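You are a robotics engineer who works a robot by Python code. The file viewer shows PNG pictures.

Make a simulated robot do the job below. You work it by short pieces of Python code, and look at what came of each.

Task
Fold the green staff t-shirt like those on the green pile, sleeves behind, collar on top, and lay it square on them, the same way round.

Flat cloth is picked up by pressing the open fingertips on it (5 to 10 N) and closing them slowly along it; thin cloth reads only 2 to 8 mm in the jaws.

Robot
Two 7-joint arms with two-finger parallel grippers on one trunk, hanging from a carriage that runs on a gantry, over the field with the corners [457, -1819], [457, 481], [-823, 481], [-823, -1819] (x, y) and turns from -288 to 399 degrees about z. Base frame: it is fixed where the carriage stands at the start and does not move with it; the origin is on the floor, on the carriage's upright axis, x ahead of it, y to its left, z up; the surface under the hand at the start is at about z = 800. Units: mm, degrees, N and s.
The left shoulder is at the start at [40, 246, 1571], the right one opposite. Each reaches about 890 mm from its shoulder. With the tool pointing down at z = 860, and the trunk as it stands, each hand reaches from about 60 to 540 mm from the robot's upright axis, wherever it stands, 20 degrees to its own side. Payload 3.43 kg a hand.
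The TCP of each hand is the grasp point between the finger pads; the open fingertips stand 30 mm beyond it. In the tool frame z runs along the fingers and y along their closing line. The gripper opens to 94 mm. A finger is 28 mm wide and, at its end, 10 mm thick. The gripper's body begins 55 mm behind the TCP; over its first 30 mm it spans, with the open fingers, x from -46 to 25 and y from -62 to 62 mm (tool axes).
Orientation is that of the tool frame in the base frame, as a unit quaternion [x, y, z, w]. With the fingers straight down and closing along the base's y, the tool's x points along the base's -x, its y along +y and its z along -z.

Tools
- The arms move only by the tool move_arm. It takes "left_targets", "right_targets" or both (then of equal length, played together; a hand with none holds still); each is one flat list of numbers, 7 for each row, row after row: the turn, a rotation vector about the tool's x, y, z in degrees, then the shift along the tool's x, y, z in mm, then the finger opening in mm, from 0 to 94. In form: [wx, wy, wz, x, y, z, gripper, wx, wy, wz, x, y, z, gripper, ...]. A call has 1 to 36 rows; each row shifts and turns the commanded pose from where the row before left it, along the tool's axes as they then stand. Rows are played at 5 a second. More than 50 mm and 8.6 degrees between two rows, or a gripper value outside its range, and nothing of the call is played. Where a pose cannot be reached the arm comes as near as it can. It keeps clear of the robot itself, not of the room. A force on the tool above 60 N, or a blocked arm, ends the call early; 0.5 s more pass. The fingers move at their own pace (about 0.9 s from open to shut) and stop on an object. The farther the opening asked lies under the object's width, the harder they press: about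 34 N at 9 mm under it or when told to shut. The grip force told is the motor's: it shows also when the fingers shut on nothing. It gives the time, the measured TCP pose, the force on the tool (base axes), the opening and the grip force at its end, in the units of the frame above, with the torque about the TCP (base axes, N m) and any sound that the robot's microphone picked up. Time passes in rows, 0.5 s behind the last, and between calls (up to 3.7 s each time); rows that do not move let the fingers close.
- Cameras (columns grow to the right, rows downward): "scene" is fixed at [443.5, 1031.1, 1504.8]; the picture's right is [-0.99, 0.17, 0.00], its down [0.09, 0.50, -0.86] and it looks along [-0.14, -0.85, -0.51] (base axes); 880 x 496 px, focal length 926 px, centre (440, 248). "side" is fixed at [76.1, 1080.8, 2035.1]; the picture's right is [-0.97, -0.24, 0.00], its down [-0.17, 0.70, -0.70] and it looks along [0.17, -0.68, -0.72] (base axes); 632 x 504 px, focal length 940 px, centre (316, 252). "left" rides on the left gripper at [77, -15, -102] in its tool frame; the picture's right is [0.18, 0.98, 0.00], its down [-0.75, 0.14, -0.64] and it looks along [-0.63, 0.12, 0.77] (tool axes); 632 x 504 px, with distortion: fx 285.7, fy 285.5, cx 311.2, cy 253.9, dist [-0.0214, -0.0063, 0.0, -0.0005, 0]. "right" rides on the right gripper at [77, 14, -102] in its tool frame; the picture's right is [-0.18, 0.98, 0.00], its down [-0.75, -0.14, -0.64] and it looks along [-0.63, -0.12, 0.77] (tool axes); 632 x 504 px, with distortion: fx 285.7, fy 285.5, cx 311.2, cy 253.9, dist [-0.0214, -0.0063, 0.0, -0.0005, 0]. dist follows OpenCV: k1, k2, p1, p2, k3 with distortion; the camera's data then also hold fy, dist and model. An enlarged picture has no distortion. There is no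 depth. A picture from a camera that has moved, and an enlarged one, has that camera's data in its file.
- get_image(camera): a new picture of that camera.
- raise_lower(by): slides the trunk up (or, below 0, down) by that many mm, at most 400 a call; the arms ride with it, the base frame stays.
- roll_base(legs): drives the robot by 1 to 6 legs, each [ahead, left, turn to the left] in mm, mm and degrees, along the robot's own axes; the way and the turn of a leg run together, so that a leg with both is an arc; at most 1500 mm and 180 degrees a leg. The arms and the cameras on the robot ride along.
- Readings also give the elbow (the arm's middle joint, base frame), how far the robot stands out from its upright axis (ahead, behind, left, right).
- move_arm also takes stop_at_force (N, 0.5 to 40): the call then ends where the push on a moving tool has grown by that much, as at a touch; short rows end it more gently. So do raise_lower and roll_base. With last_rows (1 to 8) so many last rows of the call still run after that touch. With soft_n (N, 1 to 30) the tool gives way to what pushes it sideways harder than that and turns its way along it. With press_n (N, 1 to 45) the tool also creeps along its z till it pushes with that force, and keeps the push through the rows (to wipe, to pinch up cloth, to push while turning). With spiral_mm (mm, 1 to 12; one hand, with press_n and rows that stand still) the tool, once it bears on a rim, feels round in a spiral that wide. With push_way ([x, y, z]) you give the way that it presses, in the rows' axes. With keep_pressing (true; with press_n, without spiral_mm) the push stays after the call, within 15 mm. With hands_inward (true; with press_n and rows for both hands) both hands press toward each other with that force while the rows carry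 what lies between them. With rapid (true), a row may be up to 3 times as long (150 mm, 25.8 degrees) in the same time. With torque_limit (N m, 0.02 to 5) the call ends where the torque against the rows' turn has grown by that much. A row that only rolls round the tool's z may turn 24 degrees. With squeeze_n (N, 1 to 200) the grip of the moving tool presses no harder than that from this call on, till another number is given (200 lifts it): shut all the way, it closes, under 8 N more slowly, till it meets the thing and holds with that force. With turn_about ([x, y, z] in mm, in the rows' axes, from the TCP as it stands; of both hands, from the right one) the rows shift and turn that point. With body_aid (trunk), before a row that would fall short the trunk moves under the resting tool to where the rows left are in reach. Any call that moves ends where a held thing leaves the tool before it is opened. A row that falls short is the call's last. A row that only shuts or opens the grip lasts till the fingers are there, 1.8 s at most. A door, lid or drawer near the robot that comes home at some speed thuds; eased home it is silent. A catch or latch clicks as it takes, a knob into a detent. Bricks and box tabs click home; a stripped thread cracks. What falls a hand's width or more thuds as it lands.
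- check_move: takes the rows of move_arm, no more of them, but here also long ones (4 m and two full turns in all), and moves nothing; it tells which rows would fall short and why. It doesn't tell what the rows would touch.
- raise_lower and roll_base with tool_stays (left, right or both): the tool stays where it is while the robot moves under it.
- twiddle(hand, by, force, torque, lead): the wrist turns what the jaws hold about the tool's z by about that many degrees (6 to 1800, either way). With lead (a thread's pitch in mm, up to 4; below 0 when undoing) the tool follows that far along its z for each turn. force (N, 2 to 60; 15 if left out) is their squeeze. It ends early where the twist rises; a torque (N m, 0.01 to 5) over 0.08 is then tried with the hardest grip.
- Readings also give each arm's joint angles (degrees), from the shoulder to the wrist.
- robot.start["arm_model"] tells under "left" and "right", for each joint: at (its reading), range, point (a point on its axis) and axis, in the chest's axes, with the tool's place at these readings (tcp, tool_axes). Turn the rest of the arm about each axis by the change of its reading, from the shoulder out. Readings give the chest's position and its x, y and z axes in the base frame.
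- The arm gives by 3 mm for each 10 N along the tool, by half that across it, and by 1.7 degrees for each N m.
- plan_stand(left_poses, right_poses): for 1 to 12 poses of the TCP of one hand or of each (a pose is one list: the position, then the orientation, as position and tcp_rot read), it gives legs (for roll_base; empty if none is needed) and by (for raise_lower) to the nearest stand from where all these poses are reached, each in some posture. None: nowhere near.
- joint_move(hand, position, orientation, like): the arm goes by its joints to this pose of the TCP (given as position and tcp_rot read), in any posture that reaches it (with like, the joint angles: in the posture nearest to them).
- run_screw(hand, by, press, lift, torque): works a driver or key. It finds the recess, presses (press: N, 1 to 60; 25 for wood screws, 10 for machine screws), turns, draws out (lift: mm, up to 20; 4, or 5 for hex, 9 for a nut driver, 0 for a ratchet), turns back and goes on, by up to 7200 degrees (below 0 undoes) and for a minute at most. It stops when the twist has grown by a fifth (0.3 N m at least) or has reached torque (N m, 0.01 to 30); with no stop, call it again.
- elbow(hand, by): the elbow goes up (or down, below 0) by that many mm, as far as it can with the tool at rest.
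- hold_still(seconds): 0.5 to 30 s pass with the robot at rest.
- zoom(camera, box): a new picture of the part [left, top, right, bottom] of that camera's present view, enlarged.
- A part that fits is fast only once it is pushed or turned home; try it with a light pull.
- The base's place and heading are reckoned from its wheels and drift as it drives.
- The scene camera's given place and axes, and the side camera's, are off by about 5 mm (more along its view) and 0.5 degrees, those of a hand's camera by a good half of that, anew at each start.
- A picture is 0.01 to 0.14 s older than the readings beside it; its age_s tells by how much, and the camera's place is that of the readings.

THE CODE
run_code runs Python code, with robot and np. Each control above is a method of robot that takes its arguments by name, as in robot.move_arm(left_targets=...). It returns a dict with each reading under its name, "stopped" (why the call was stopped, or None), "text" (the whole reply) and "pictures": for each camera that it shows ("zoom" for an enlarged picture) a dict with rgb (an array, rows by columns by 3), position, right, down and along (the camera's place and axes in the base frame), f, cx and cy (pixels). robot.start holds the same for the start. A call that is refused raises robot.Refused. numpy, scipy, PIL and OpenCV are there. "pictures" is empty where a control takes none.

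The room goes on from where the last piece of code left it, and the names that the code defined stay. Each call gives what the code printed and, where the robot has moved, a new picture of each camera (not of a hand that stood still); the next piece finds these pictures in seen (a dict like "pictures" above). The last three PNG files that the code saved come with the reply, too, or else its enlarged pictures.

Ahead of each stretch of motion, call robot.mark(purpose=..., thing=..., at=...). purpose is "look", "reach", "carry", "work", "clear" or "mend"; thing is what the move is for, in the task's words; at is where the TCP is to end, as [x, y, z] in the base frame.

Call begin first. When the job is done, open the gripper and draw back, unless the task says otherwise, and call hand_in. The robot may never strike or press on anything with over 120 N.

Request:
begin()

```text
The code runs in /workdir/runs/start0.
clock: 0.0
left_position: [280.4, 274.1, 1114.0]
left_tcp_rot: [-0.002, 1.0, 0.0, 0.0]
left_ft_force: [0.0, 0.0, 0.0]
left_torque: [0.0, 0.0, 0.0]
left_finger_gap: 94.0
left_grip_force: 0.0
left_joint angles: [-25.3, -1.5, 4.8, 128.6, 2.9, -103.3, -7.5]
left_elbow: [-77.0, 240.0, 1251.0]
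right_position: [514.4, 21.3, 1073.4]
right_tcp_rot: [0.0, 1.0, 0.0, 0.0]
right_ft_force: [0.0, 0.0, 0.0]
right_torque: [0.0, 0.0, 0.0]
right_finger_gap: 94.0
right_grip_force: 0.0
right_joint angles: [24.1, -12.9, -26.4, 64.5, -1.3, -91.7, 30.5]
right_elbow: [199.0, -157.0, 1284.0]
trunk travel left (down, up): [-724.0, 57.0]
robot x, y, heading: [3.2, 1.0, 0.0]
stands out: [570.0, 140.0, 340.0, 320.0]
chest position: [-0.0, 0.0, 1571.0]
chest axes: [[1.0, 0.0, 0.0], [0.0, 1.0, 0.0], [0.0, 0.0, 1.0]]
at 0 s; pictures: scene, right, left, side
```

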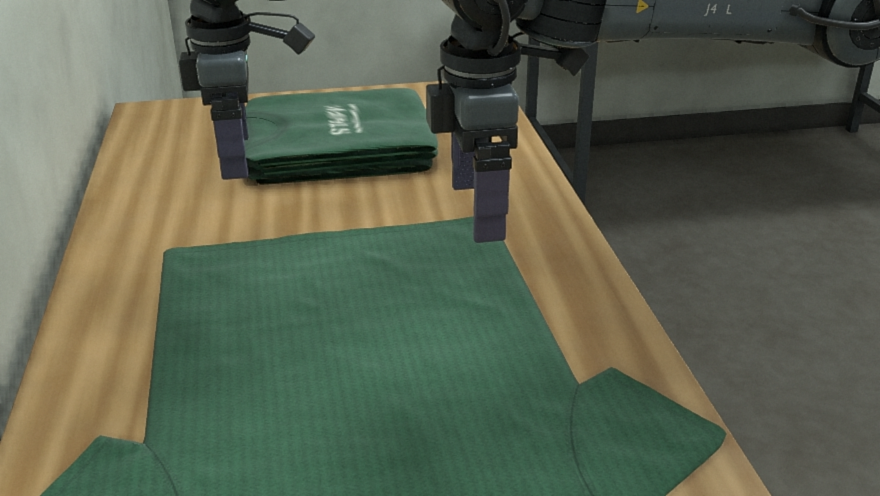

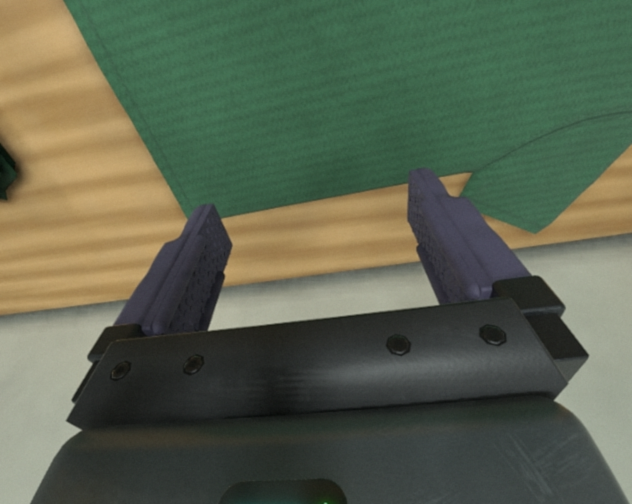

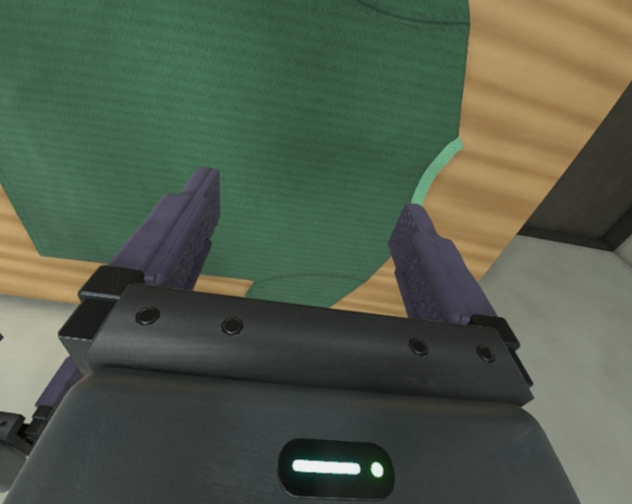

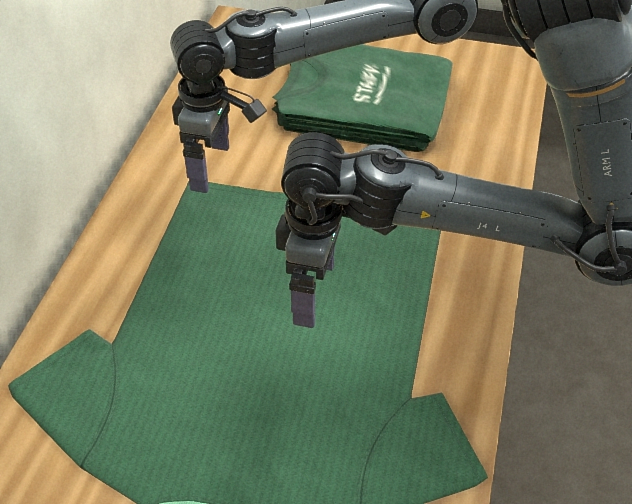

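```python
import cv2, json
from PIL import Image
print(robot.start.keys())
for k,v in robot.start['pictures'].items():
    print(k, {a:(b if a!='rgb' else b.shape) for a,b in v.items()})
print(robot.start['arm_model'])
def proj(p,P):
    P=np.asarray(P,float)
    d=P-np.array(p['position'])
    x=d@np.array(p['right']); y=d@np.array(p['down']); z=d@np.array(p['along'])
    z=np.where(z<1e-3,np.nan,z)
    xn=x/z; yn=y/z
    if p.get('dist') is not None:
        k1,k2,p1,p2,k3=p['dist']
        r2=xn*xn+yn*yn
        rad=1+k1*r2+k2*r2*r2+k3*r2**3
        xd=xn*rad+2*p1*xn*yn+p2*(r2+2*xn*xn); yd=yn*rad+p1*(r2+2*yn*yn)+2*p2*xn*yn
        bad=r2>3.5
        xn=np.where(bad,np.nan,xd); yn=np.where(bad,np.nan,yd)
    return np.stack([p['f']*xn+p['cx'], p.get('fy',p['f'])*yn+p['cy']],-1)
def ray(p,u,v):
    if p.get('dist') is not None:
        K=np.array([[p['f'],0,p['cx']],[0,p.get('fy',p['f']),p['cy']],[0,0,1]])
        xn,yn=cv2.undistortPoints(np.array([[[u,v]]],float),K,np.array(p['dist'],float))[0,0]
    else:
        xn=(u-p['cx'])/p['f']; yn=(v-p['cy'])/p.get('fy',p['f'])
    d=np.array(p['along'])+xn*np.array(p['right'])+yn*np.array(p['down'])
    return np.array(p['position'],float), d/np.linalg.norm(d)
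def back(p,u,v,z=800):
    o,d=ray(p,u,v); return o+d*(z-o[2])/d[2]
def ortho(p,z=800,xr=(-50,850),yr=(-1000,700),s=0.7,grid=100):
    # picture: up = +x, left = +y
    W=int((yr[1]-yr[0])*s); H=int((xr[1]-xr[0])*s)
    ys=yr[1]-np.arange(W)/s; xs=xr[1]-np.arange(H)/s
    Y,X=np.meshgrid(ys,xs)
    uv=proj(p,np.stack([X,Y,np.full_like(X,z)],-1))
    uv=np.nan_to_num(uv,nan=-100).astype(np.float32)
    im=cv2.remap(np.ascontiguousarray(p['rgb']),uv[...,0],uv[...,1],cv2.INTER_LINEAR)
    if grid:
        ov=im.copy()
        for x in range(int(np.ceil(xr[0]/grid))*grid,xr[1],grid):
            r=int(round((xr[1]-x)*s)); cv2.line(ov,(0,r),(W,r),(255,255,255),1); cv2.putText(im,str(x),(2,r-2),0,0.4,(255,255,0),1); cv2.putText(ov,str(x),(2,r-2),0,0.4,(255,255,0),1)
        for y in range(int(np.ceil(yr[0]/grid))*grid,yr[1],grid):
            c=int(round((yr[1]-y)*s)); cv2.line(ov,(c,0),(c,H),(255,255,255),1); cv2.putText(im,str(y),(c+2,12),0,0.4,(255,255,0),1); cv2.putText(ov,str(y),(c+2,12),0,0.4,(255,255,0),1)
        im=cv2.addWeighted(im,0.7,ov,0.3,0)
    return im
def save(im,n): Image.fromarray(im).save(n)
P0=robot.start['pictures']
save(ortho(P0['scene']),'o_scene.png'); save(ortho(P0['side']),'o_side.png')
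save(np.vstack([ortho(P0['left'],s=0.55),ortho(P0['right'],s=0.55)]),'o_hands.png')
```

```text
dict_keys(['stopped', 'text', 'clock', 'left_position', 'left_tcp_rot', 'left_ft_force', 'left_torque', 'left_finger_gap', 'left_grip_force', 'left_joint angles', 'left_elbow', 'right_position', 'right_tcp_rot', 'right_ft_force', 'right_torque', 'right_finger_gap', 'right_grip_force', 'right_joint angles', 'right_elbow', 'trunk travel left (down, up)', 'robot x, y, heading', 'stands out', 'chest position', 'chest axes', 'pictures', 'arm_model'])
scene {'position': array([ 443.5, 1031.1, 1504.8]), 'right': array([-0.9858,  0.1678,  0.    ]), 'down': array([ 0.085 ,  0.4991, -0.8624]), 'along': array([-0.1447, -0.8501, -0.5063]), 'f': 925.5, 'cx': 440.0, 'cy': 248.0, 'age_s': 0.117, 'rgb': (496, 880, 3)}
right {'position': array([ 436.7,   35.1, 1174.4]), 'right': array([0.1865, 0.9825, 0.0012]), 'down': array([ 0.7538, -0.1438,  0.6411]), 'along': array([ 0.6301, -0.1187, -0.7674]), 'f': 285.7, 'cx': 311.2, 'cy': 253.9, 'fy': 285.5, 'dist': array([-0.0214, -0.0063,  0.    , -0.0005,  0.    ]), 'model': 'radial', 'age_s': 0.038, 'rgb': (504, 632, 3)}
left {'position': array([ 203.9,  260. , 1215.1]), 'right': array([-0.1867,  0.9825,  0.0011]), 'down': array([0.7537, 0.1425, 0.6416]), 'along': array([ 0.6301,  0.1206, -0.7671]), 'f': 285.7, 'cx': 311.2, 'cy': 253.9, 'fy': 285.5, 'dist': array([-0.0214, -0.0063,  0.    , -0.0005,  0.    ]), 'model': 'radial', 'age_s': 0.045, 'rgb': (504, 632, 3)}
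side {'position': array([  76.1, 1080.8, 2035.1]), 'right': array([-0.9705, -0.2412,  0.    ]), 'down': array([-0.1732,  0.6971, -0.6957]), 'along': array([ 0.1678, -0.6752, -0.7183]), 'f': 940.5, 'cx': 316.0, 'cy': 252.0, 'age_s': 0.115, 'rgb': (504, 632, 3)}
{'left': {'at': [-25.29, -1.51, 4.76, 128.6, 2.85, -103.31, -7.49], 'range': [[-66.0, 170.0], [-23.0, 147.0], [-147.0, 147.0], [2.0, 144.0], [-84.0, 84.0], [-115.0, 115.0], [-172.0, 172.0]], 'point': [[40.0, 173.2, 0.0], [40.0, 246.2, 0.0], [-3.4, 243.5, -91.9], [-76.5, 239.8, -319.6], [205.1, 263.8, -285.0], [280.5, 274.0, -267.0], [280.5, 274.0, -322.0]], 'axis': [[0.0, -1.0, 0.0], [0.9042, 0.0, -0.4271], [0.427, 0.0264, 0.9039], [0.0862, -0.9962, -0.0117], [-0.2279, -0.0311, 0.9732], [0.1344, -0.9909, -0.0002], [0.0003, -0.0002, 1.0]], 'slides': [False, False, False, False, False, False, False], 'tcp': [280.4, 274.1, -457.0], 'tool_axes': [[-1.0, -0.004, 0.0003], [-0.004, 1.0, 0.0002], [-0.0003, 0.0002, -1.0]]}, 'right': {'at': [24.15, -12.93, -26.39, 64.48, -1.31, -91.7, 30.53], 'range': [[-66.0, 170.0], [-23.0, 147.0], [-147.0, 147.0], [2.0, 144.0], [-84.0, 84.0], [-115.0, 115.0], [-172.0, 172.0]], 'point': [[40.0, -173.2, 0.0], [40.0, -246.2, 0.0], [80.5, -223.4, -90.4], [199.4, -156.8, -287.0], [447.2, -18.4, -309.9], [514.5, 21.2, -307.6], [514.5, 21.2, -362.6]], 'axis': [[0.0, -1.0, 0.0], [-0.9125, 0.0, -0.4091], [0.3987, 0.2237, -0.8894], [0.4876, -0.8731, -0.0011], [0.0252, 0.0153, -0.9996], [0.5074, -0.8617, -0.0004], [-0.0005, 0.0002, -1.0]], 'slides': [False, False, False, False, False, False, False], 'tcp': [514.4, 21.3, -497.6], 'tool_axes': [[-1.0, 0.0007, 0.0005], [0.0007, 1.0, 0.0002], [-0.0005, 0.0002, -1.0]]}}
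at 0 s; pictures: o_scene.png, o_side.png, o_hands.png
```

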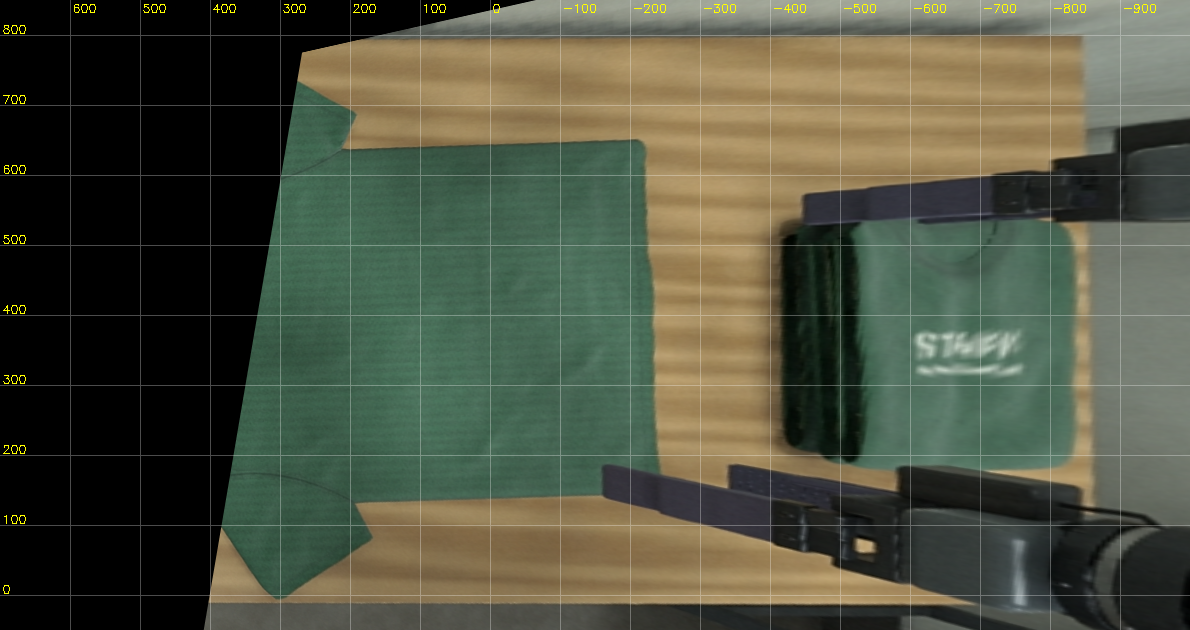

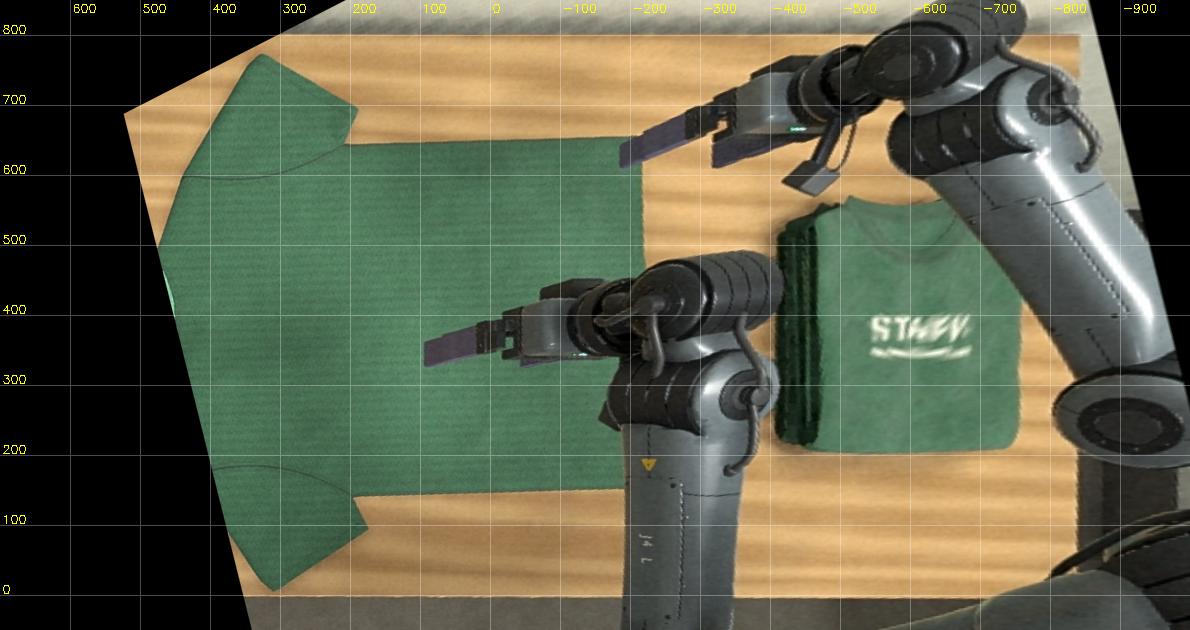

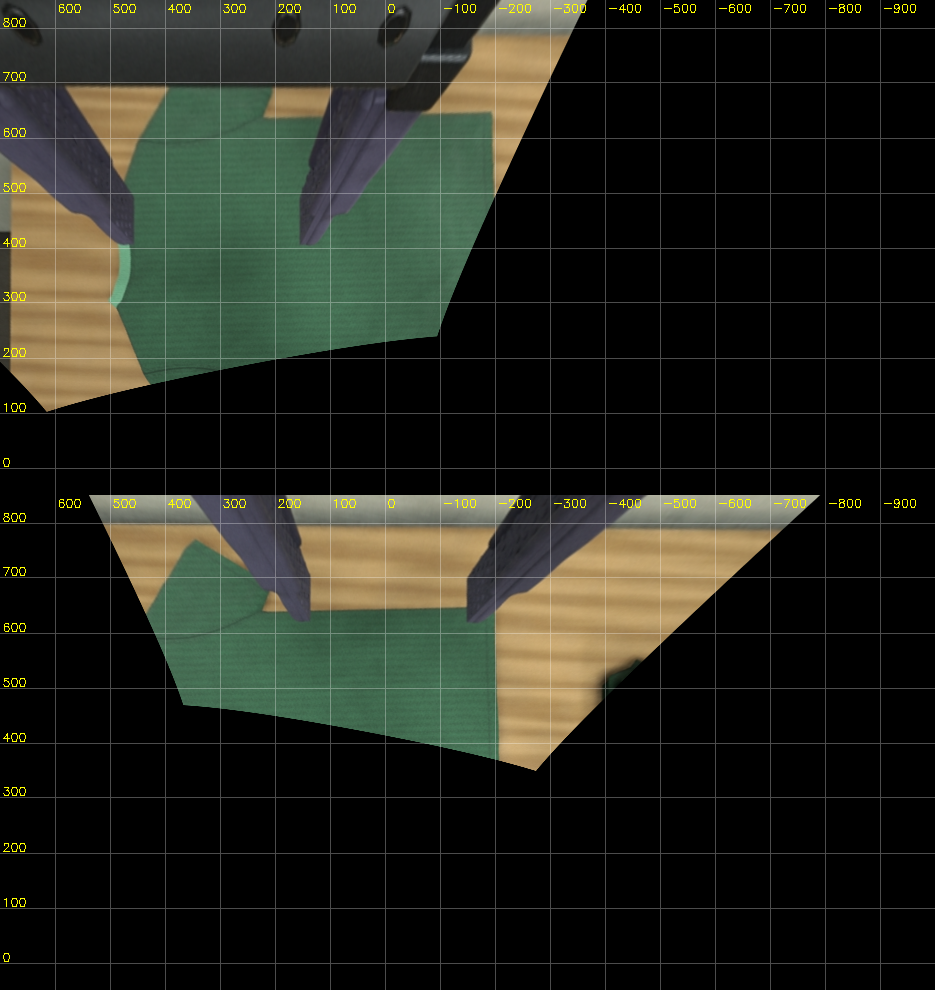

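```python
z1=robot.zoom(camera='scene',box=[230,70,450,194])['pictures']['zoom']
z2=robot.zoom(camera='side',box=[262,20,462,180])['pictures']['zoom']
z3=robot.zoom(camera='left',box=[360,80,520,240])['pictures']['zoom']
for z in (z1,z2,z3): print({a:(b if a!='rgb' else b.shape) for a,b in z.items()})
```

```text
{'position': array([ 443.5, 1031.1, 1504.8]), 'right': array([-0.9858,  0.1678,  0.    ]), 'down': array([ 0.085 ,  0.4991, -0.8624]), 'along': array([-0.1447, -0.8501, -0.5063]), 'f': 3702.2, 'cx': 840.0, 'cy': 712.0, 'age_s': 0.117, 'rgb': (496, 880, 3)}
{'position': array([  76.1, 1080.8, 2035.1]), 'right': array([-0.9705, -0.2412,  0.    ]), 'down': array([-0.1732,  0.6971, -0.6957]), 'along': array([ 0.1678, -0.6752, -0.7183]), 'f': 2962.5, 'cx': 171.1, 'cy': 730.8, 'age_s': 0.115, 'rgb': (504, 632, 3)}
{'position': array([ 203.9,  260. , 1215.1]), 'right': array([-0.1867,  0.9825,  0.0011]), 'down': array([0.7537, 0.1425, 0.6416]), 'along': array([ 0.6301,  0.1206, -0.7671]), 'f': 873.7, 'cx': -87.1, 'cy': 546.9, 'age_s': 0.045, 'rgb': (504, 632, 3)}
at 0 s; pictures: 002_zoom.png, 003_zoom.png, 004_zoom.png
```

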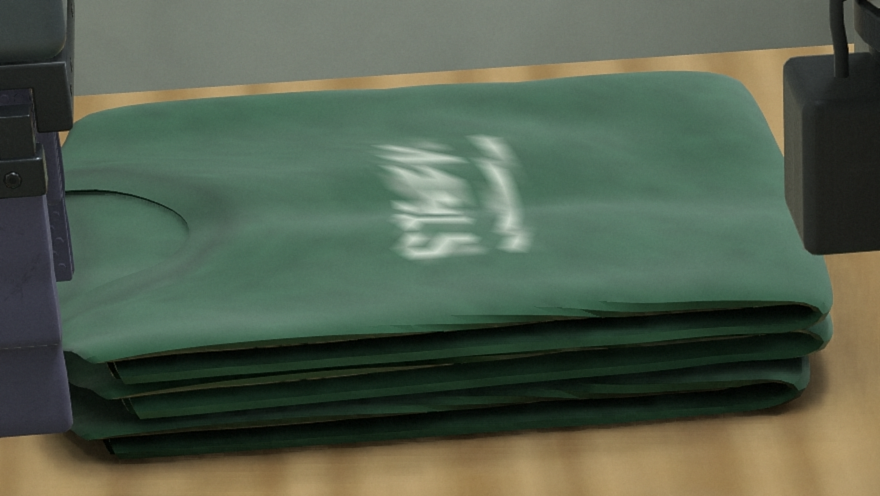

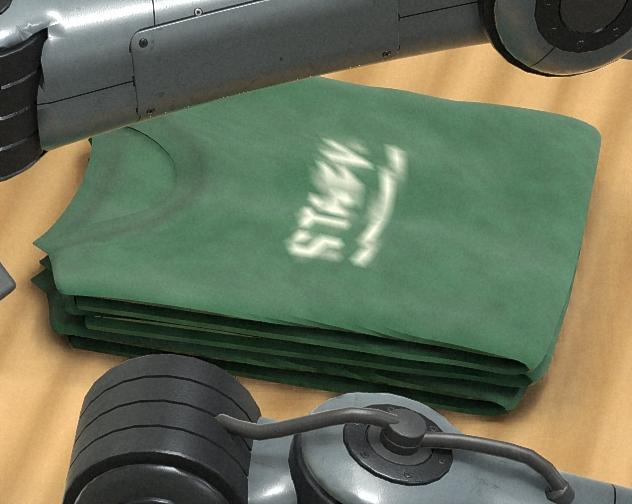

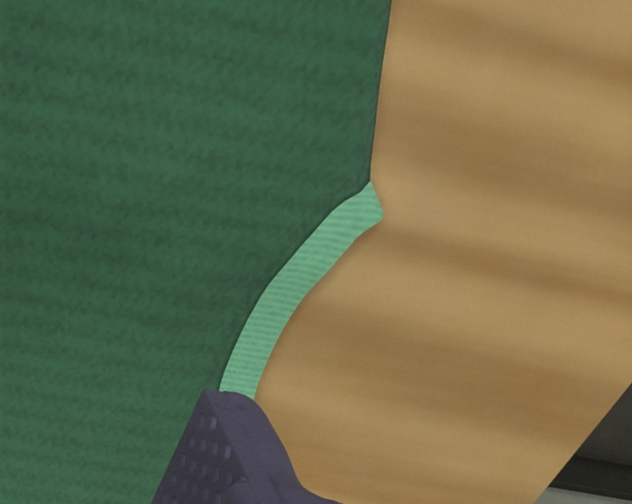

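```python
def tiles(cam,nx,ny,size):
    W,H=size; out=[]
    for j in range(ny):
        for i in range(nx):
            b=[int(i*W/nx),int(j*H/ny),int((i+1)*W/nx),int((j+1)*H/ny)]
            out.append(robot.zoom(camera=cam,box=b)['pictures']['zoom'])
    return out
def ortho_multi(ps,**k):
    g=k.pop('grid',100); acc=None
    for p in ps:
        q=dict(p); im=ortho(q,grid=0,**k)
        q['rgb']=np.full_like(p['rgb'],255); m=ortho(q,grid=0,**k)[...,0]>250
        if acc is None: acc=np.zeros_like(im)
        acc[m]=im[m]
    return gridon(acc,k.get('xr',(-50,850)),k.get('yr',(-1000,700)),k.get('s',0.7),g)
def gridon(im,xr,yr,s,grid):
    if not grid: return im
    im=im.copy(); H,W=im.shape[:2]; ov=im.copy()
    for x in range(int(np.ceil(xr[0]/grid))*grid,xr[1],grid):
        r=int(round((xr[1]-x)*s)); cv2.line(ov,(0,r),(W,r),(255,255,255),1)
        for t in (im,ov): cv2.putText(t,str(x),(2,r-2),0,0.4,(255,255,0),1)
    for y in range(int(np.ceil(yr[0]/grid))*grid,yr[1],grid):
        c=int(round((yr[1]-y)*s)); cv2.line(ov,(c,0),(c,H),(255,255,255),1)
        for t in (im,ov): cv2.putText(t,str(y),(c+2,12),0,0.4,(255,255,0),1)
    return cv2.addWeighted(im,0.75,ov,0.25,0)
for c in P0: save(P0[c]['rgb'],f'p0_{c}.png')
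za=robot.zoom(camera='scene',box=[560,350,740,452])['pictures']['zoom']
zb=robot.zoom(camera='side',box=[0,310,240,502])['pictures']['zoom']
zc=robot.zoom(camera='right',box=[100,100,260,228])['pictures']['zoom']
save(za['rgb'],'a.png');save(zb['rgb'],'b.png');save(zc['rgb'],'c.png')
```

```text
at 0 s; pictures: a.png, b.png, c.png
```

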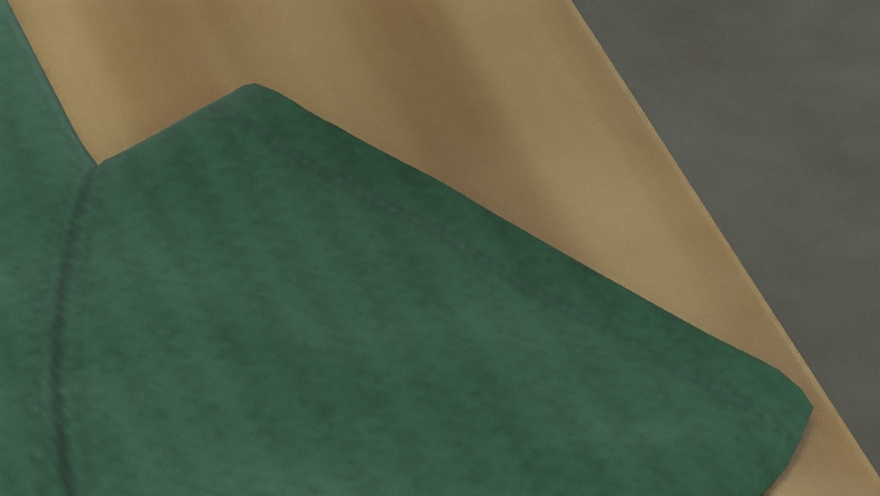

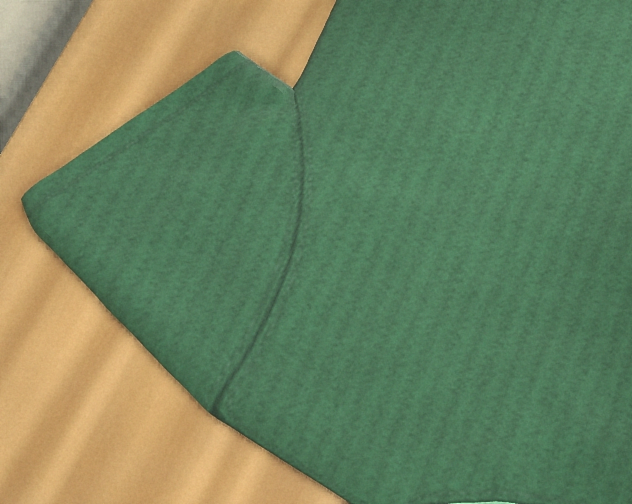

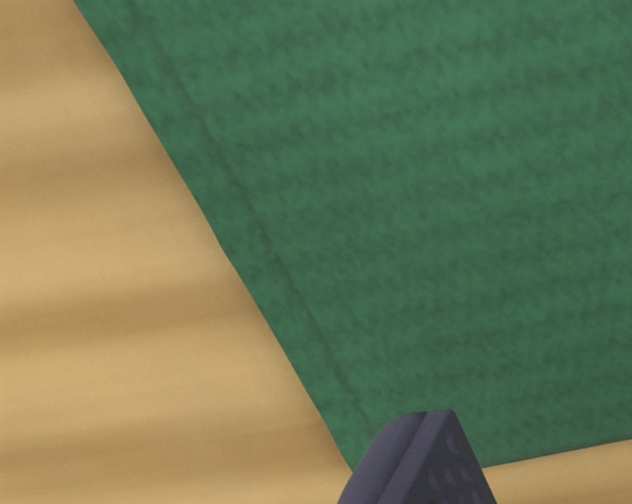

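```python
SZ={'scene':(880,496),'side':(632,504),'left':(632,504),'right':(632,504)}
def patch(cam,u,v,r=20,n=200,base=None):
    # undistorted/zoomed patch resampled in the pixel frame of the base picture
    base=base or P0[cam]
    W,H=SZ[cam]; hw=W/12; hh=H/12
    cu=min(max(u,hw),W-hw); cv_=min(max(v,hh),H-hh)
    z=robot.zoom(camera=cam,box=[int(cu-hw),int(cv_-hh),int(cu+hw),int(cv_+hh)])['pictures']['zoom']
    us,vs=np.meshgrid(u+(np.arange(n)-n/2)*2*r/n, v+(np.arange(n)-n/2)*2*r/n)
    if base.get('dist') is not None:
        K=np.array([[base['f'],0,base['cx']],[0,base['fy'],base['cy']],[0,0,1]])
        q=cv2.undistortPoints(np.stack([us,vs],-1).reshape(-1,1,2),K,np.array(base['dist'])).reshape(n,n,2); xn,yn=q[...,0],q[...,1]
    else: xn=(us-base['cx'])/base['f']; yn=(vs-base['cy'])/base['f']
    D=np.array(base['along'])+xn[...,None]*np.array(base['right'])+yn[...,None]*np.array(base['down'])
    uv=proj(z,np.array(z['position'])+D*1000).astype(np.float32)
    im=cv2.remap(np.ascontiguousarray(z['rgb']),uv[...,0],uv[...,1],cv2.INTER_LINEAR)
    for k in range(-r,r+1,5):
        c=int(n/2+k*n/2/r); L=8 if k%10==0 else 4
        cv2.line(im,(c,0),(c,L),(255,255,255),1); cv2.line(im,(0,c),(L,c),(255,255,255),1)
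    cv2.drawMarker(im,(n//2,n//2),(255,0,0),cv2.MARKER_CROSS,9,1)
    cv2.putText(im,f'{cam} {u},{v}',(12,n-5),0,0.42,(255,255,0),1)
    return im
def montage(ims,nc=6):
    while len(ims)%nc: ims=ims+[np.zeros_like(ims[0])]
    return np.vstack([np.hstack(ims[i:i+nc]) for i in range(0,len(ims),nc)])
obs={
 'hemF':{'scene':(165,250),'left':(40,255)},
 'pitF':{'scene':(145,443),'side':(111,344),'left':(253,281),'right':(472,172)},
 'cufF':{'scene':(101,435),'side':(90,329),'left':(245,297),'right':(461,196)},
 'tipF':{'side':(8,386),'right':(536,234)},
 'shoF':{'side':(81,467),'left':(369,278)},
 'pitN':{'scene':(580,384),'side':(412,398)},
 'cufN':{'scene':(612,367),'side':(442,393)},
 'tipN':{'scene':(726,433),'side':(487,478)},
 'tabC':{'scene':(115,103),'side':(218,6)},
}
ims=[patch(c,*uv) for k in obs for c,uv in obs[k].items()]
save(montage(ims),'m.png')
```

```text
at 0 s; pictures: m.png
```

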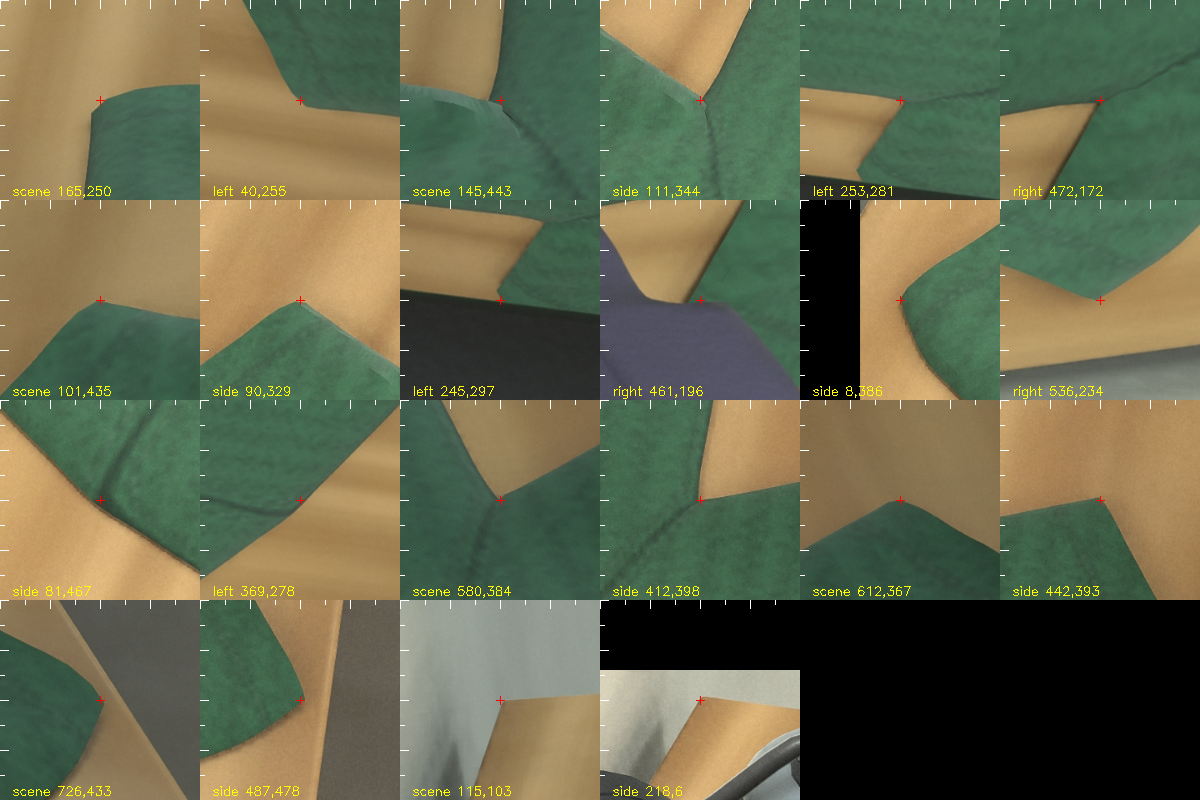

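```python
for h in ('left','right'):
    p=np.array(robot.start[h+'_position'])
    for c in ('scene','side'):
        print(h,c,[proj(P0[c],p+[dx,57,-30]).round(1) for dx in (14,-14)])
L=[('scene',490,241),('scene',235,178),('side',303,325),('side',198,191),('scene',463,188),('side',220,148),
   ('side',273,97),('side',280,112),('side',432,137),('side',451,60),('scene',255,159),('scene',435,147),('scene',410,89),('scene',252,99),('scene',258,183),('scene',430,169),('side',425,150),('side',284,130)]
save(montage([patch(*l) for l in L]),'m.png')
```

```text
left scene [array([472.9, 249. ]), array([503.4, 246.3])]
left side [array([292.2, 329.7]), array([313. , 333.7])]
right scene [array([221.4, 184.8]), array([246.9, 182.9])]
right side [array([189.4, 196. ]), array([206.5, 198.9])]
at 0 s; pictures: m.png
```

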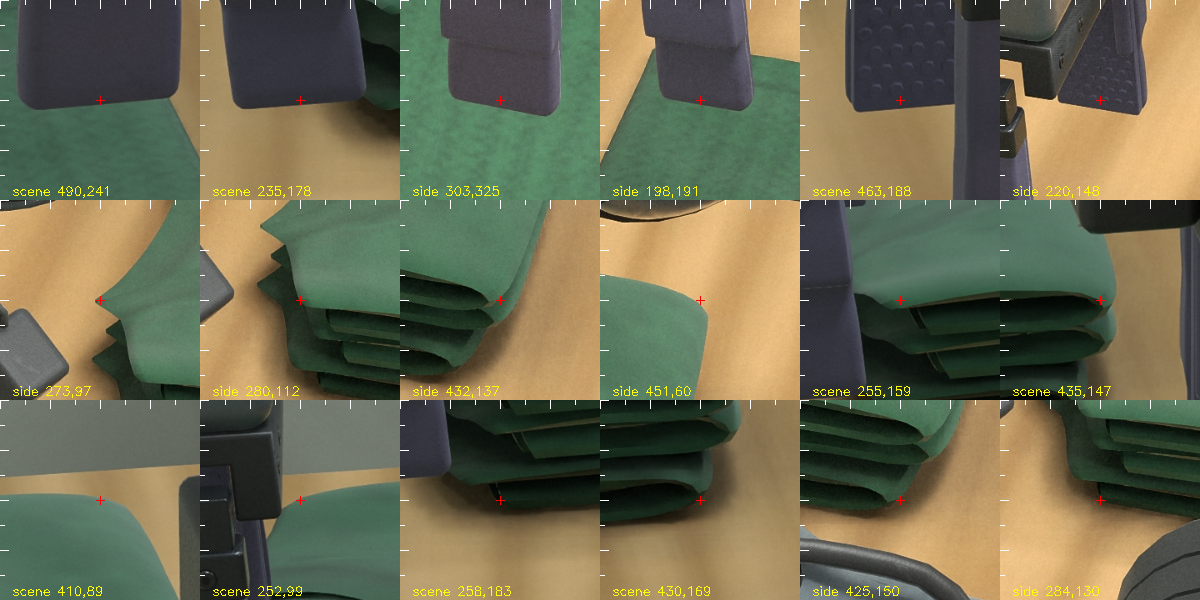

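```python
from scipy.optimize import least_squares
from scipy.spatial.transform import Rotation as Rot
obs={
 'hemF':{'scene':(165.3,250.3),'left':(40.3,255.3),'side':(188.8,182.3)},
 'pitF':{'scene':(142.6,442.6),'side':(111.2,343.6),'left':(253.5,281.2),'right':(471.5,172.3)},
 'cufF':{'scene':(100.6,435.2),'side':(89.8,329),'left':(244.4,295.4)},
 'tipF':{'side':(8,386),'right':(535.4,233.5)},
 'shoF':{'side':(81,466.8),'left':(368,280)},
 'pitN':{'scene':(579.8,384),'side':(412,398)},
 'cufN':{'scene':(612,367),'side':(442.3,392.6)},
 'tipN':{'scene':(726.6,433.2),'side':(487.6,478.6)},
 'tabC':{'scene':(115.2,103),'side':(218.3,5.3)},
}
pl=np.array(robot.start['left_position']); pr=np.array(robot.start['right_position'])
known=[('scene',pl+[0,56,-30],(489.7,241.6)),('side',pl+[0,56,-30],(303.5,326.3)),('scene',pr+[0,56,-30],(235,178.8)),('side',pr+[0,56,-30],(198.5,191.7)),
       ('scene',pl+[14,-47,-30],(454,190.3)),('side',pr+[0,-47,-30],(220,149.7))]
cams=['scene','side','left','right']
def corr(p,x):
    q=dict(p); B=np.array([p['right'],p['down'],p['along']]).T
    B2=B@Rot.from_rotvec(np.radians(x[:3])).as_matrix()
    q['right'],q['down'],q['along']=B2.T; q['position']=np.array(p['position'])+B@x[3:6]
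    return q
names=list(obs)
x0=np.concatenate([np.zeros(24),[803]]+[back(P0[list(obs[n])[-1]],*list(obs[n].values())[-1]) for n in names])
def res(x):
    C={c:corr(P0[c],x[6*i:6*i+6]) for i,c in enumerate(cams)}; r=[]
    for i,c in enumerate(cams):
        s=1 if i<2 else 0.55
        r+=list(x[6*i:6*i+6]/(s*np.array([.5,.5,.5,5,5,8])))
    r.append((x[24]-803)/5)
    for j,n in enumerate(names):
        X=x[25+3*j:28+3*j]; r.append((X[2]-(x[24]-(4 if n=='tabC' else 0)))/1.5)
        for c,uv in obs[n].items(): r+=list((proj(C[c],X)-uv)/0.7)
    for c,X,uv in known: r+=list((proj(C[c],X)-uv)/0.7)
    return np.array(r)
s=least_squares(res,x0); print(s.cost, np.abs(s.fun).max())
CX={c:s.x[6*i:6*i+6] for i,c in enumerate(cams)}
for c in cams: print(c,CX[c].round(2))
print('z',s.x[24])
for j,n in enumerate(names): print(n,s.x[25+3*j:28+3*j].round(1))
def cal(p,c): return corr(p,CX[c])
C0={c:cal(P0[c],c) for c in cams}
def tri(*a):
    A=np.zeros((3,3)); b=np.zeros(3)
    for p,u,v in a:
        o,d=ray(p,u,v); M=np.eye(3)-np.outer(d,d); A+=M; b+=M@o
    X=np.linalg.solve(A,b); return X.round(1),[ (proj(p,X)-[u,v]).round(1) for p,u,v in a]
print('pile top corner', tri((C0['scene'],253.5,160.3),(C0['side'],279.6,111.6)))
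print('pile fold corner', tri((C0['scene'],436,148.5),(C0['side'],430.5,137.5)))
print('hem', tri((C0['scene'],257,160.7),(C0['side'],285.3,113.8)))
print('bottom', back(C0['scene'],258,184.3,801),back(C0['side'],285,131,801), back(C0['scene'],425,172,802),back(C0['side'],421,151.5,802))
```

```text
9.37727087426732 1.4197824372124452
scene [-0.41  0.01  0.22 -1.81 -1.06  2.02]
side [-0.24  0.02 -0.23 -1.34  1.32  1.12]
left [-0.14 -0.02 -0.13 -0.73  1.56  2.  ]
right [ 0.02  0.06 -0.05  0.86  0.1   0.47]
z 804.752089446877
hemF [ 646.9 -187.6  805.6]
pitF [638.7 223.  804. ]
cufF [685.1 204.9 805.4]
tipF [764.9 343.4 804.8]
shoF [591.6 450.8 804.7]
pitN [137.5 208.7 803.8]
cufN [ 91.3 187.3 805.4]
tipN [  4.3 321.5 804.9]
tabC [ 795.3 -814.3  800.4]
pile top corner (array([ 516.5, -383.8,  851.5]), [array([-1.2, -0.8]), array([0.8, 0.8])])
pile fold corner (array([ 209.1, -390.9,  842.9]), [array([0.1, 0.1]), array([-0.1, -0.1])])
hem (array([ 508.9, -390.7,  845. ]), [array([0.4, 0.3]), array([-0.3, -0.3])])
bottom [ 512.36954961 -392.90006238  801.        ] [ 509.34441606 -388.79467791  801.        ] [ 229.28932807 -387.62465612  802.        ] [ 224.87954335 -392.37387889  802.        ]
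at 0 s; pictures: none, as the robot has not moved
```

```python
a=ortho(cal(z1,'scene'),z=853,xr=(150,600),yr=(-720,-330),s=1.5,grid=50)
b=ortho(cal(z2,'side'),z=853,xr=(150,600),yr=(-720,-330),s=1.5,grid=50)
save(np.hstack([a,b]),'pile.png')
k=dict(z=805,xr=(-20,820),yr=(-260,560),s=0.8,grid=50)
save(np.hstack([ortho(C0['side'],**k),ortho(C0['left'],**k)]),'s1.png')
save(np.hstack([ortho(C0['scene'],**k),ortho(C0['right'],**k)]),'s2.png')
zz1,zz2=cal(z1,'scene'),cal(z2,'side')
print('logo', tri((zz1,445,257),(zz2,327,258)), tri((zz1,528,250),(zz2,362,265)),tri((zz1,487,138),(zz2,398,148)))
print('neck', tri((zz1,188,230),(zz2,175,185)))
for n,uv in dict(neckN=(459,138),colN=(463,146),shoN=(470,21)).items(): print(n,back(C0['left'],*uv,805))
print('hemN',back(C0['scene'],474,218,805), back(C0['scene'],504,241,805))
```

```text
logo (array([ 361.2, -475.6,  842.5]), [array([5.7, 4.1]), array([-3.1, -3.4])]) (array([ 330.2, -450.3,  857.2]), [array([-2.7, -1.8]), array([1.5, 1.6])]) (array([ 334.6, -592.2,  851.9]), [array([-0.5, -0.2]), array([0.4, 0.3])])
neck (array([ 473.9, -521.3,  846.3]), [array([0.2, 0.3]), array([-0.1, -0.1])])
neckN [295.90923066 488.59761199 805.        ]
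colN [305.10102772 499.97989893 805.        ]
shoN [172.7231816  436.01500181 805.        ]
hemN [ 180.32285649 -207.76390415  805.        ] [ 150.46287382 -130.45313385  805.        ]
at 0 s; pictures: pile.png, s1.png, s2.png
```

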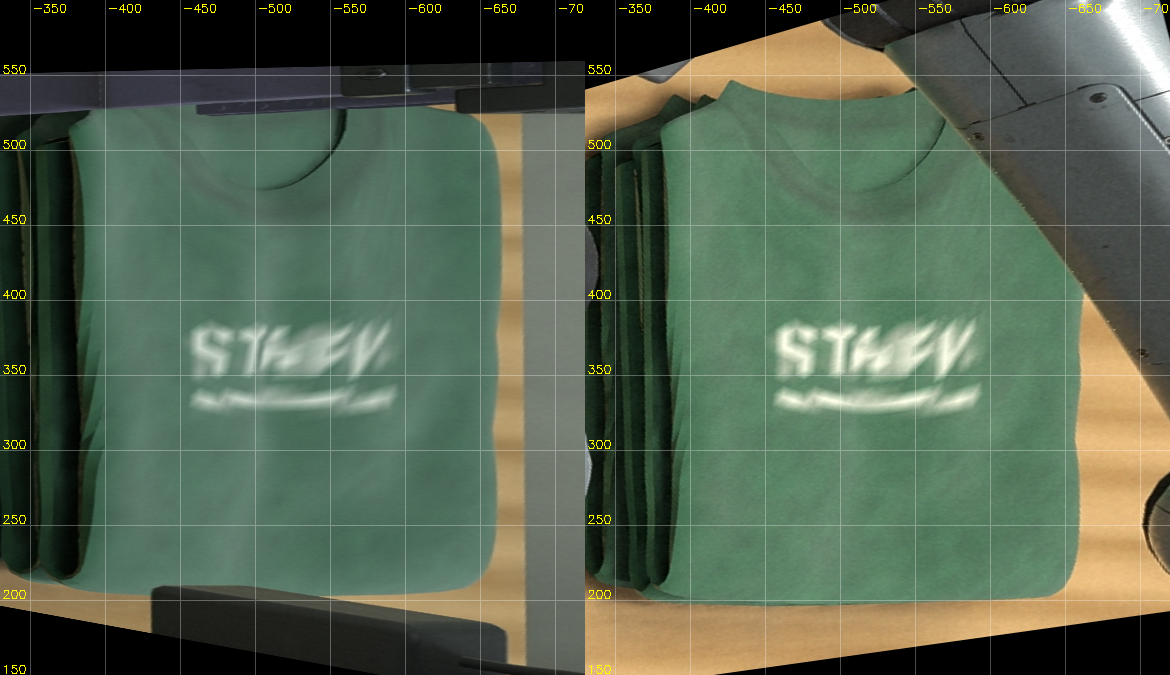

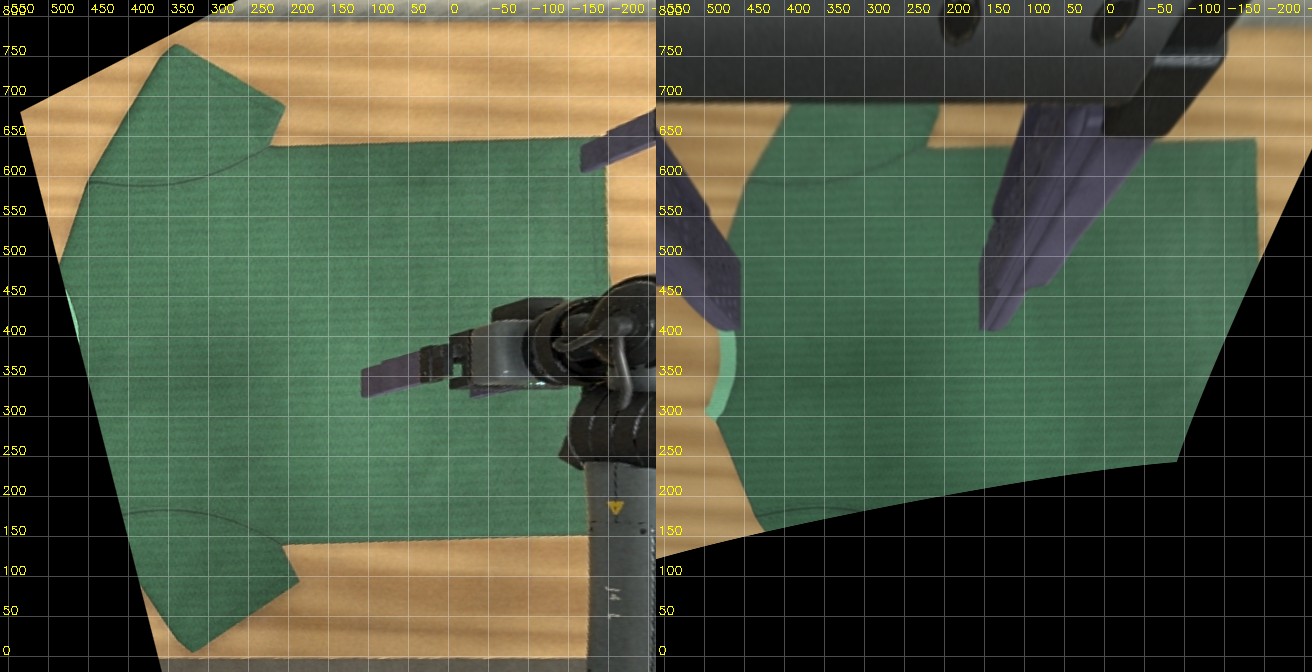

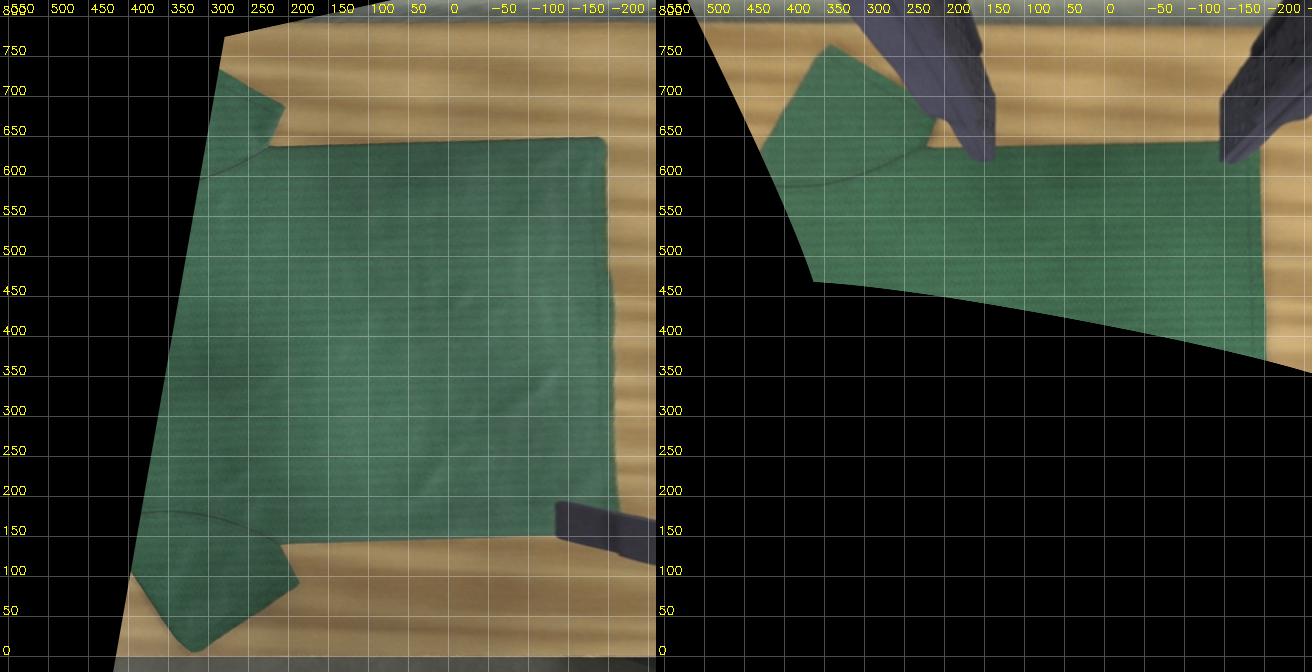

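```python
sc=C0['scene']
print('far wall floor line',back(sc,560,149,0),back(sc,840,128,0))
o,d=ray(sc,176,50); yw=back(sc,560,149,0)[1]; print('corner',o+d*(yw-o[1])/d[1])
def Rz(a): return Rot.from_euler('z',a,degrees=True)
def Rx(a): return Rot.from_euler('x',a,degrees=True)
def Ry(a): return Rot.from_euler('y',a,degrees=True)
DOWN=Rot.from_quat([0,1,0,0])
S=dict(robot.start)
def upd(r,show=True):
    S.update({k:v for k,v in r.items() if k not in('pictures',)})
    if show:
        print('t',r.get('clock'),'stopped',r.get('stopped'),'base',r.get('robot x, y, heading'),'chest',r.get('chest position'))
        for h in('left','right'):
            if h+'_position' in r: print(' ',h,r[h+'_position'],r[h+'_tcp_rot'],'F',r[h+'_ft_force'],'gap',r[h+'_finger_gap'],r[h+'_grip_force'],'q',r.get(h+'_joint angles'),'el',r.get(h+'_elbow'))
    return r
def pose(h): return np.array(S[h+'_position'],float),Rot.from_quat(S[h+'_tcp_rot'])
def rows(start,wps):
    p,R=start; out=[]
    for q,Q,g in wps:
        q=np.array(q,float)
        out+=list(np.degrees((R.inv()*Q).as_rotvec()))+list(R.inv().apply(q-p))+[float(g)]
        p,R=q,Q
    return [float(round(v,3)) for v in out]
def lim(r):
    a=np.array(r).reshape(-1,7); return len(a),np.linalg.norm(a[:,:3],axis=1).max().round(1),np.linalg.norm(a[:,3:6],axis=1).max().round(1)
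def ease(n,a=0.25):
    t=(np.arange(n)+0.5)/n; v=np.minimum(1,np.minimum(t,1-t)/a+0.15); return np.cumsum(v)/v.sum()
def bez(P,t):
    P=[np.array(p,float) for p in P]
    while len(P)>1: P=[a*(1-t)+b*t for a,b in zip(P[:-1],P[1:])]
    return P[0]
def glide(P,R0,R1,g0,g1,n,rend=0.85,rstart=0.0):
    ts=np.linspace(0,1,200); pts=np.array([bez(P,t) for t in ts]); s=np.r_[0,np.cumsum(np.linalg.norm(np.diff(pts,axis=0),axis=1))]
    s=s/max(s[-1],1e-6) if s[-1]>1e-6 else ts
    w=(R0.inv()*R1).as_rotvec(); out=[]
    for i,e in enumerate(ease(n)):
        f=np.clip(((i+1)/n-rstart)/(rend-rstart),0,1)
        out.append((bez(P,np.interp(e,s,ts)),R0*Rot.from_rotvec(w*f),g0+(g1-g0)*f))
    return out
def tip2tcp(p,R): return np.array(p,float)-R.apply([0,0,30])
def go(L=None,Rr=None,**k):
    a={}
    if L is not None: a['left_targets']=rows(pose('left'),L)
    if Rr is not None: a['right_targets']=rows(pose('right'),Rr)
    print({n:lim(v) for n,v in a.items()})
    return upd(robot.move_arm(**a,**k))
def chk(L=None,Rr=None,shift=(0,0,0)):
    a={}; sh=np.array(shift,float)
    if L is not None: a['left_targets']=rows(pose('left'),[(np.array(p)-sh,R,g) for p,R,g in L])
    if Rr is not None: a['right_targets']=rows(pose('right'),[(np.array(p)-sh,R,g) for p,R,g in Rr])
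    r=robot.check_move(**a); print(r['text']); return r
TH=1.5
RL=Rz(-90+TH)*DOWN; RR=Rz(90+TH)*DOWN
L=[((722,335,860),RL,50),((722,335,830),RL,50),((527,330,970),Ry(-15)*RL,0),(tip2tcp((355,326,815),Ry(-40)*RL),Ry(-40)*RL,0)]
R_=[((615,-168,860),RR,50),((615,-168,830),RR,50),((538,-170,890),Ry(-15)*RR,0),(tip2tcp((485,-171,815),Ry(-40)*RR),Ry(-40)*RR,0)]
print((Ry(-40)*RL).apply([0,0,1]))
for sh in [(130,80,-200),(150,80,-150),(130,80,-150)]:
    print(sh); r=chk(L,R_,sh)
print(r.keys())
```

```text
far wall floor line [ -561.33703002 -2110.55952731     0.        ] [-1729.67655876 -2105.72435474     0.        ]
corner [  813.30919821 -2110.55952731   478.37942152]
[ 0.64278761  0.         -0.76604444]
(130, 80, -200)
left hand would fall short: row 1, 2, 3 (row 1: the arm would meet the robot's body; short by 300.0 mm and 84.0 degrees; another posture of the arm reaches the last pose; with body_aid the robot looks for a place from which the rows are in reach)
(150, 80, -150)
every row is in reach
(130, 80, -150)
every row is in reach
dict_keys(['stopped', 'text', 'every row is in reach', 'pictures'])
at 0 s; pictures: scene, side
```

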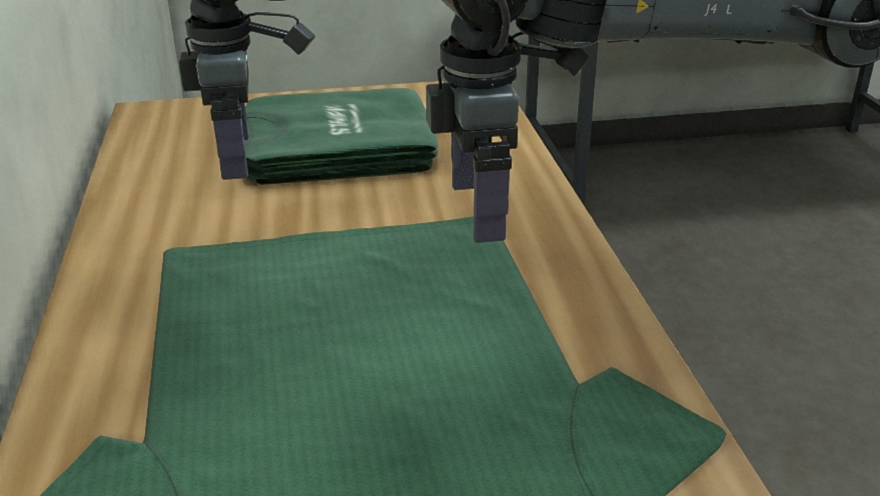

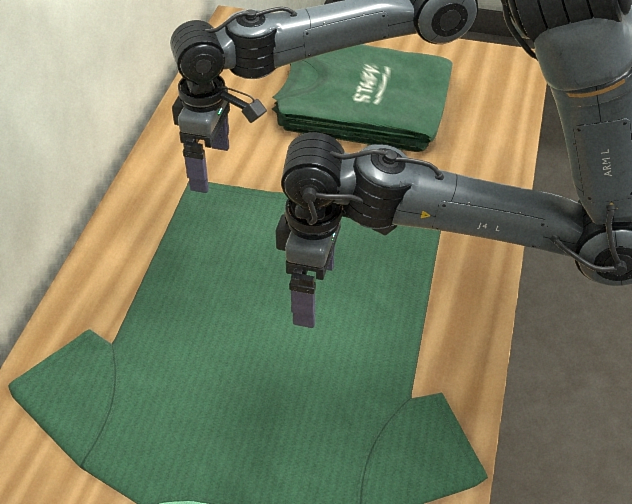

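```python
robot.mark(purpose='reach',thing='green staff t-shirt: far sleeve and far hem corner',at=[722,338,855])
upd(robot.roll_base(legs=[[147,79,0]]))
upd(robot.raise_lower(by=-150))
pL,qL=pose('left'); pR,qR=pose('right')
gL=np.array([722,338,855.]); gR=np.array([613,-166,855.])
L=glide([pL,[690,340,960],gL],qL,RL,94,50,13,rend=0.9)
R_=glide([pR,[620,-140,925],gR],qR,RR,94,50,13,rend=0.9)
r=chk(L,R_)
if r['every row is in reach']: go(L,R_)
```

```text
t 1.6 stopped None base [145.2, 77.6, 0.2] chest [144.9, 77.7, 1571.0]
  left [425.0, 352.1, 1114.1] [-0.003, 1.0, 0.0, 0.0] F [-0.2, -1.7, 2.8] gap 94.0 0.1 q [-25.3, -1.5, 4.8, 128.6, 2.9, -103.3, -7.5] el [68.0, 317.0, 1251.0]
  right [659.3, 99.8, 1073.5] [0.0, 1.0, 0.0, 0.0] F [-1.3, -2.5, -3.0] gap 94.0 0.1 q [24.1, -12.9, -26.4, 64.5, -1.3, -91.7, 30.5] el [344.0, -79.0, 1284.0]
t 4.0 stopped None base [145.6, 77.9, 0.2] chest [145.2, 77.9, 1420.9]
  left [425.3, 352.5, 964.3] [-0.003, 1.0, 0.0, 0.0] F [0.3, -0.1, 0.9] gap 94.0 0.1 q [-25.3, -1.5, 4.8, 128.7, 2.9, -103.4, -7.5] el [68.0, 318.0, 1101.0]
  right [659.6, 99.9, 923.6] [0.0, 1.0, 0.0, 0.0] F [-1.1, -3.1, -1.8] gap 94.0 0.1 q [24.2, -12.9, -26.4, 64.5, -1.4, -91.8, 30.6] el [345.0, -79.0, 1134.0]
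left hand would fall short: row 2, 3, 4, 5, 6, 7, 8 (row 2: the arm would meet the robot's body; short by 19.0 mm and 8.0 degrees; another posture of the arm reaches the last pose; with body_aid the robot looks for a place from which the rows are in reach)
Traceback (most recent call last):
  File "code9", line 10, in <module>
    if r['every row is in reach']: go(L,R_)
       ~^^^^^^^^^^^^^^^^^^^^^^^^^
KeyError: 'every row is in reach'
at 4 s; pictures: scene, right, left, side
```

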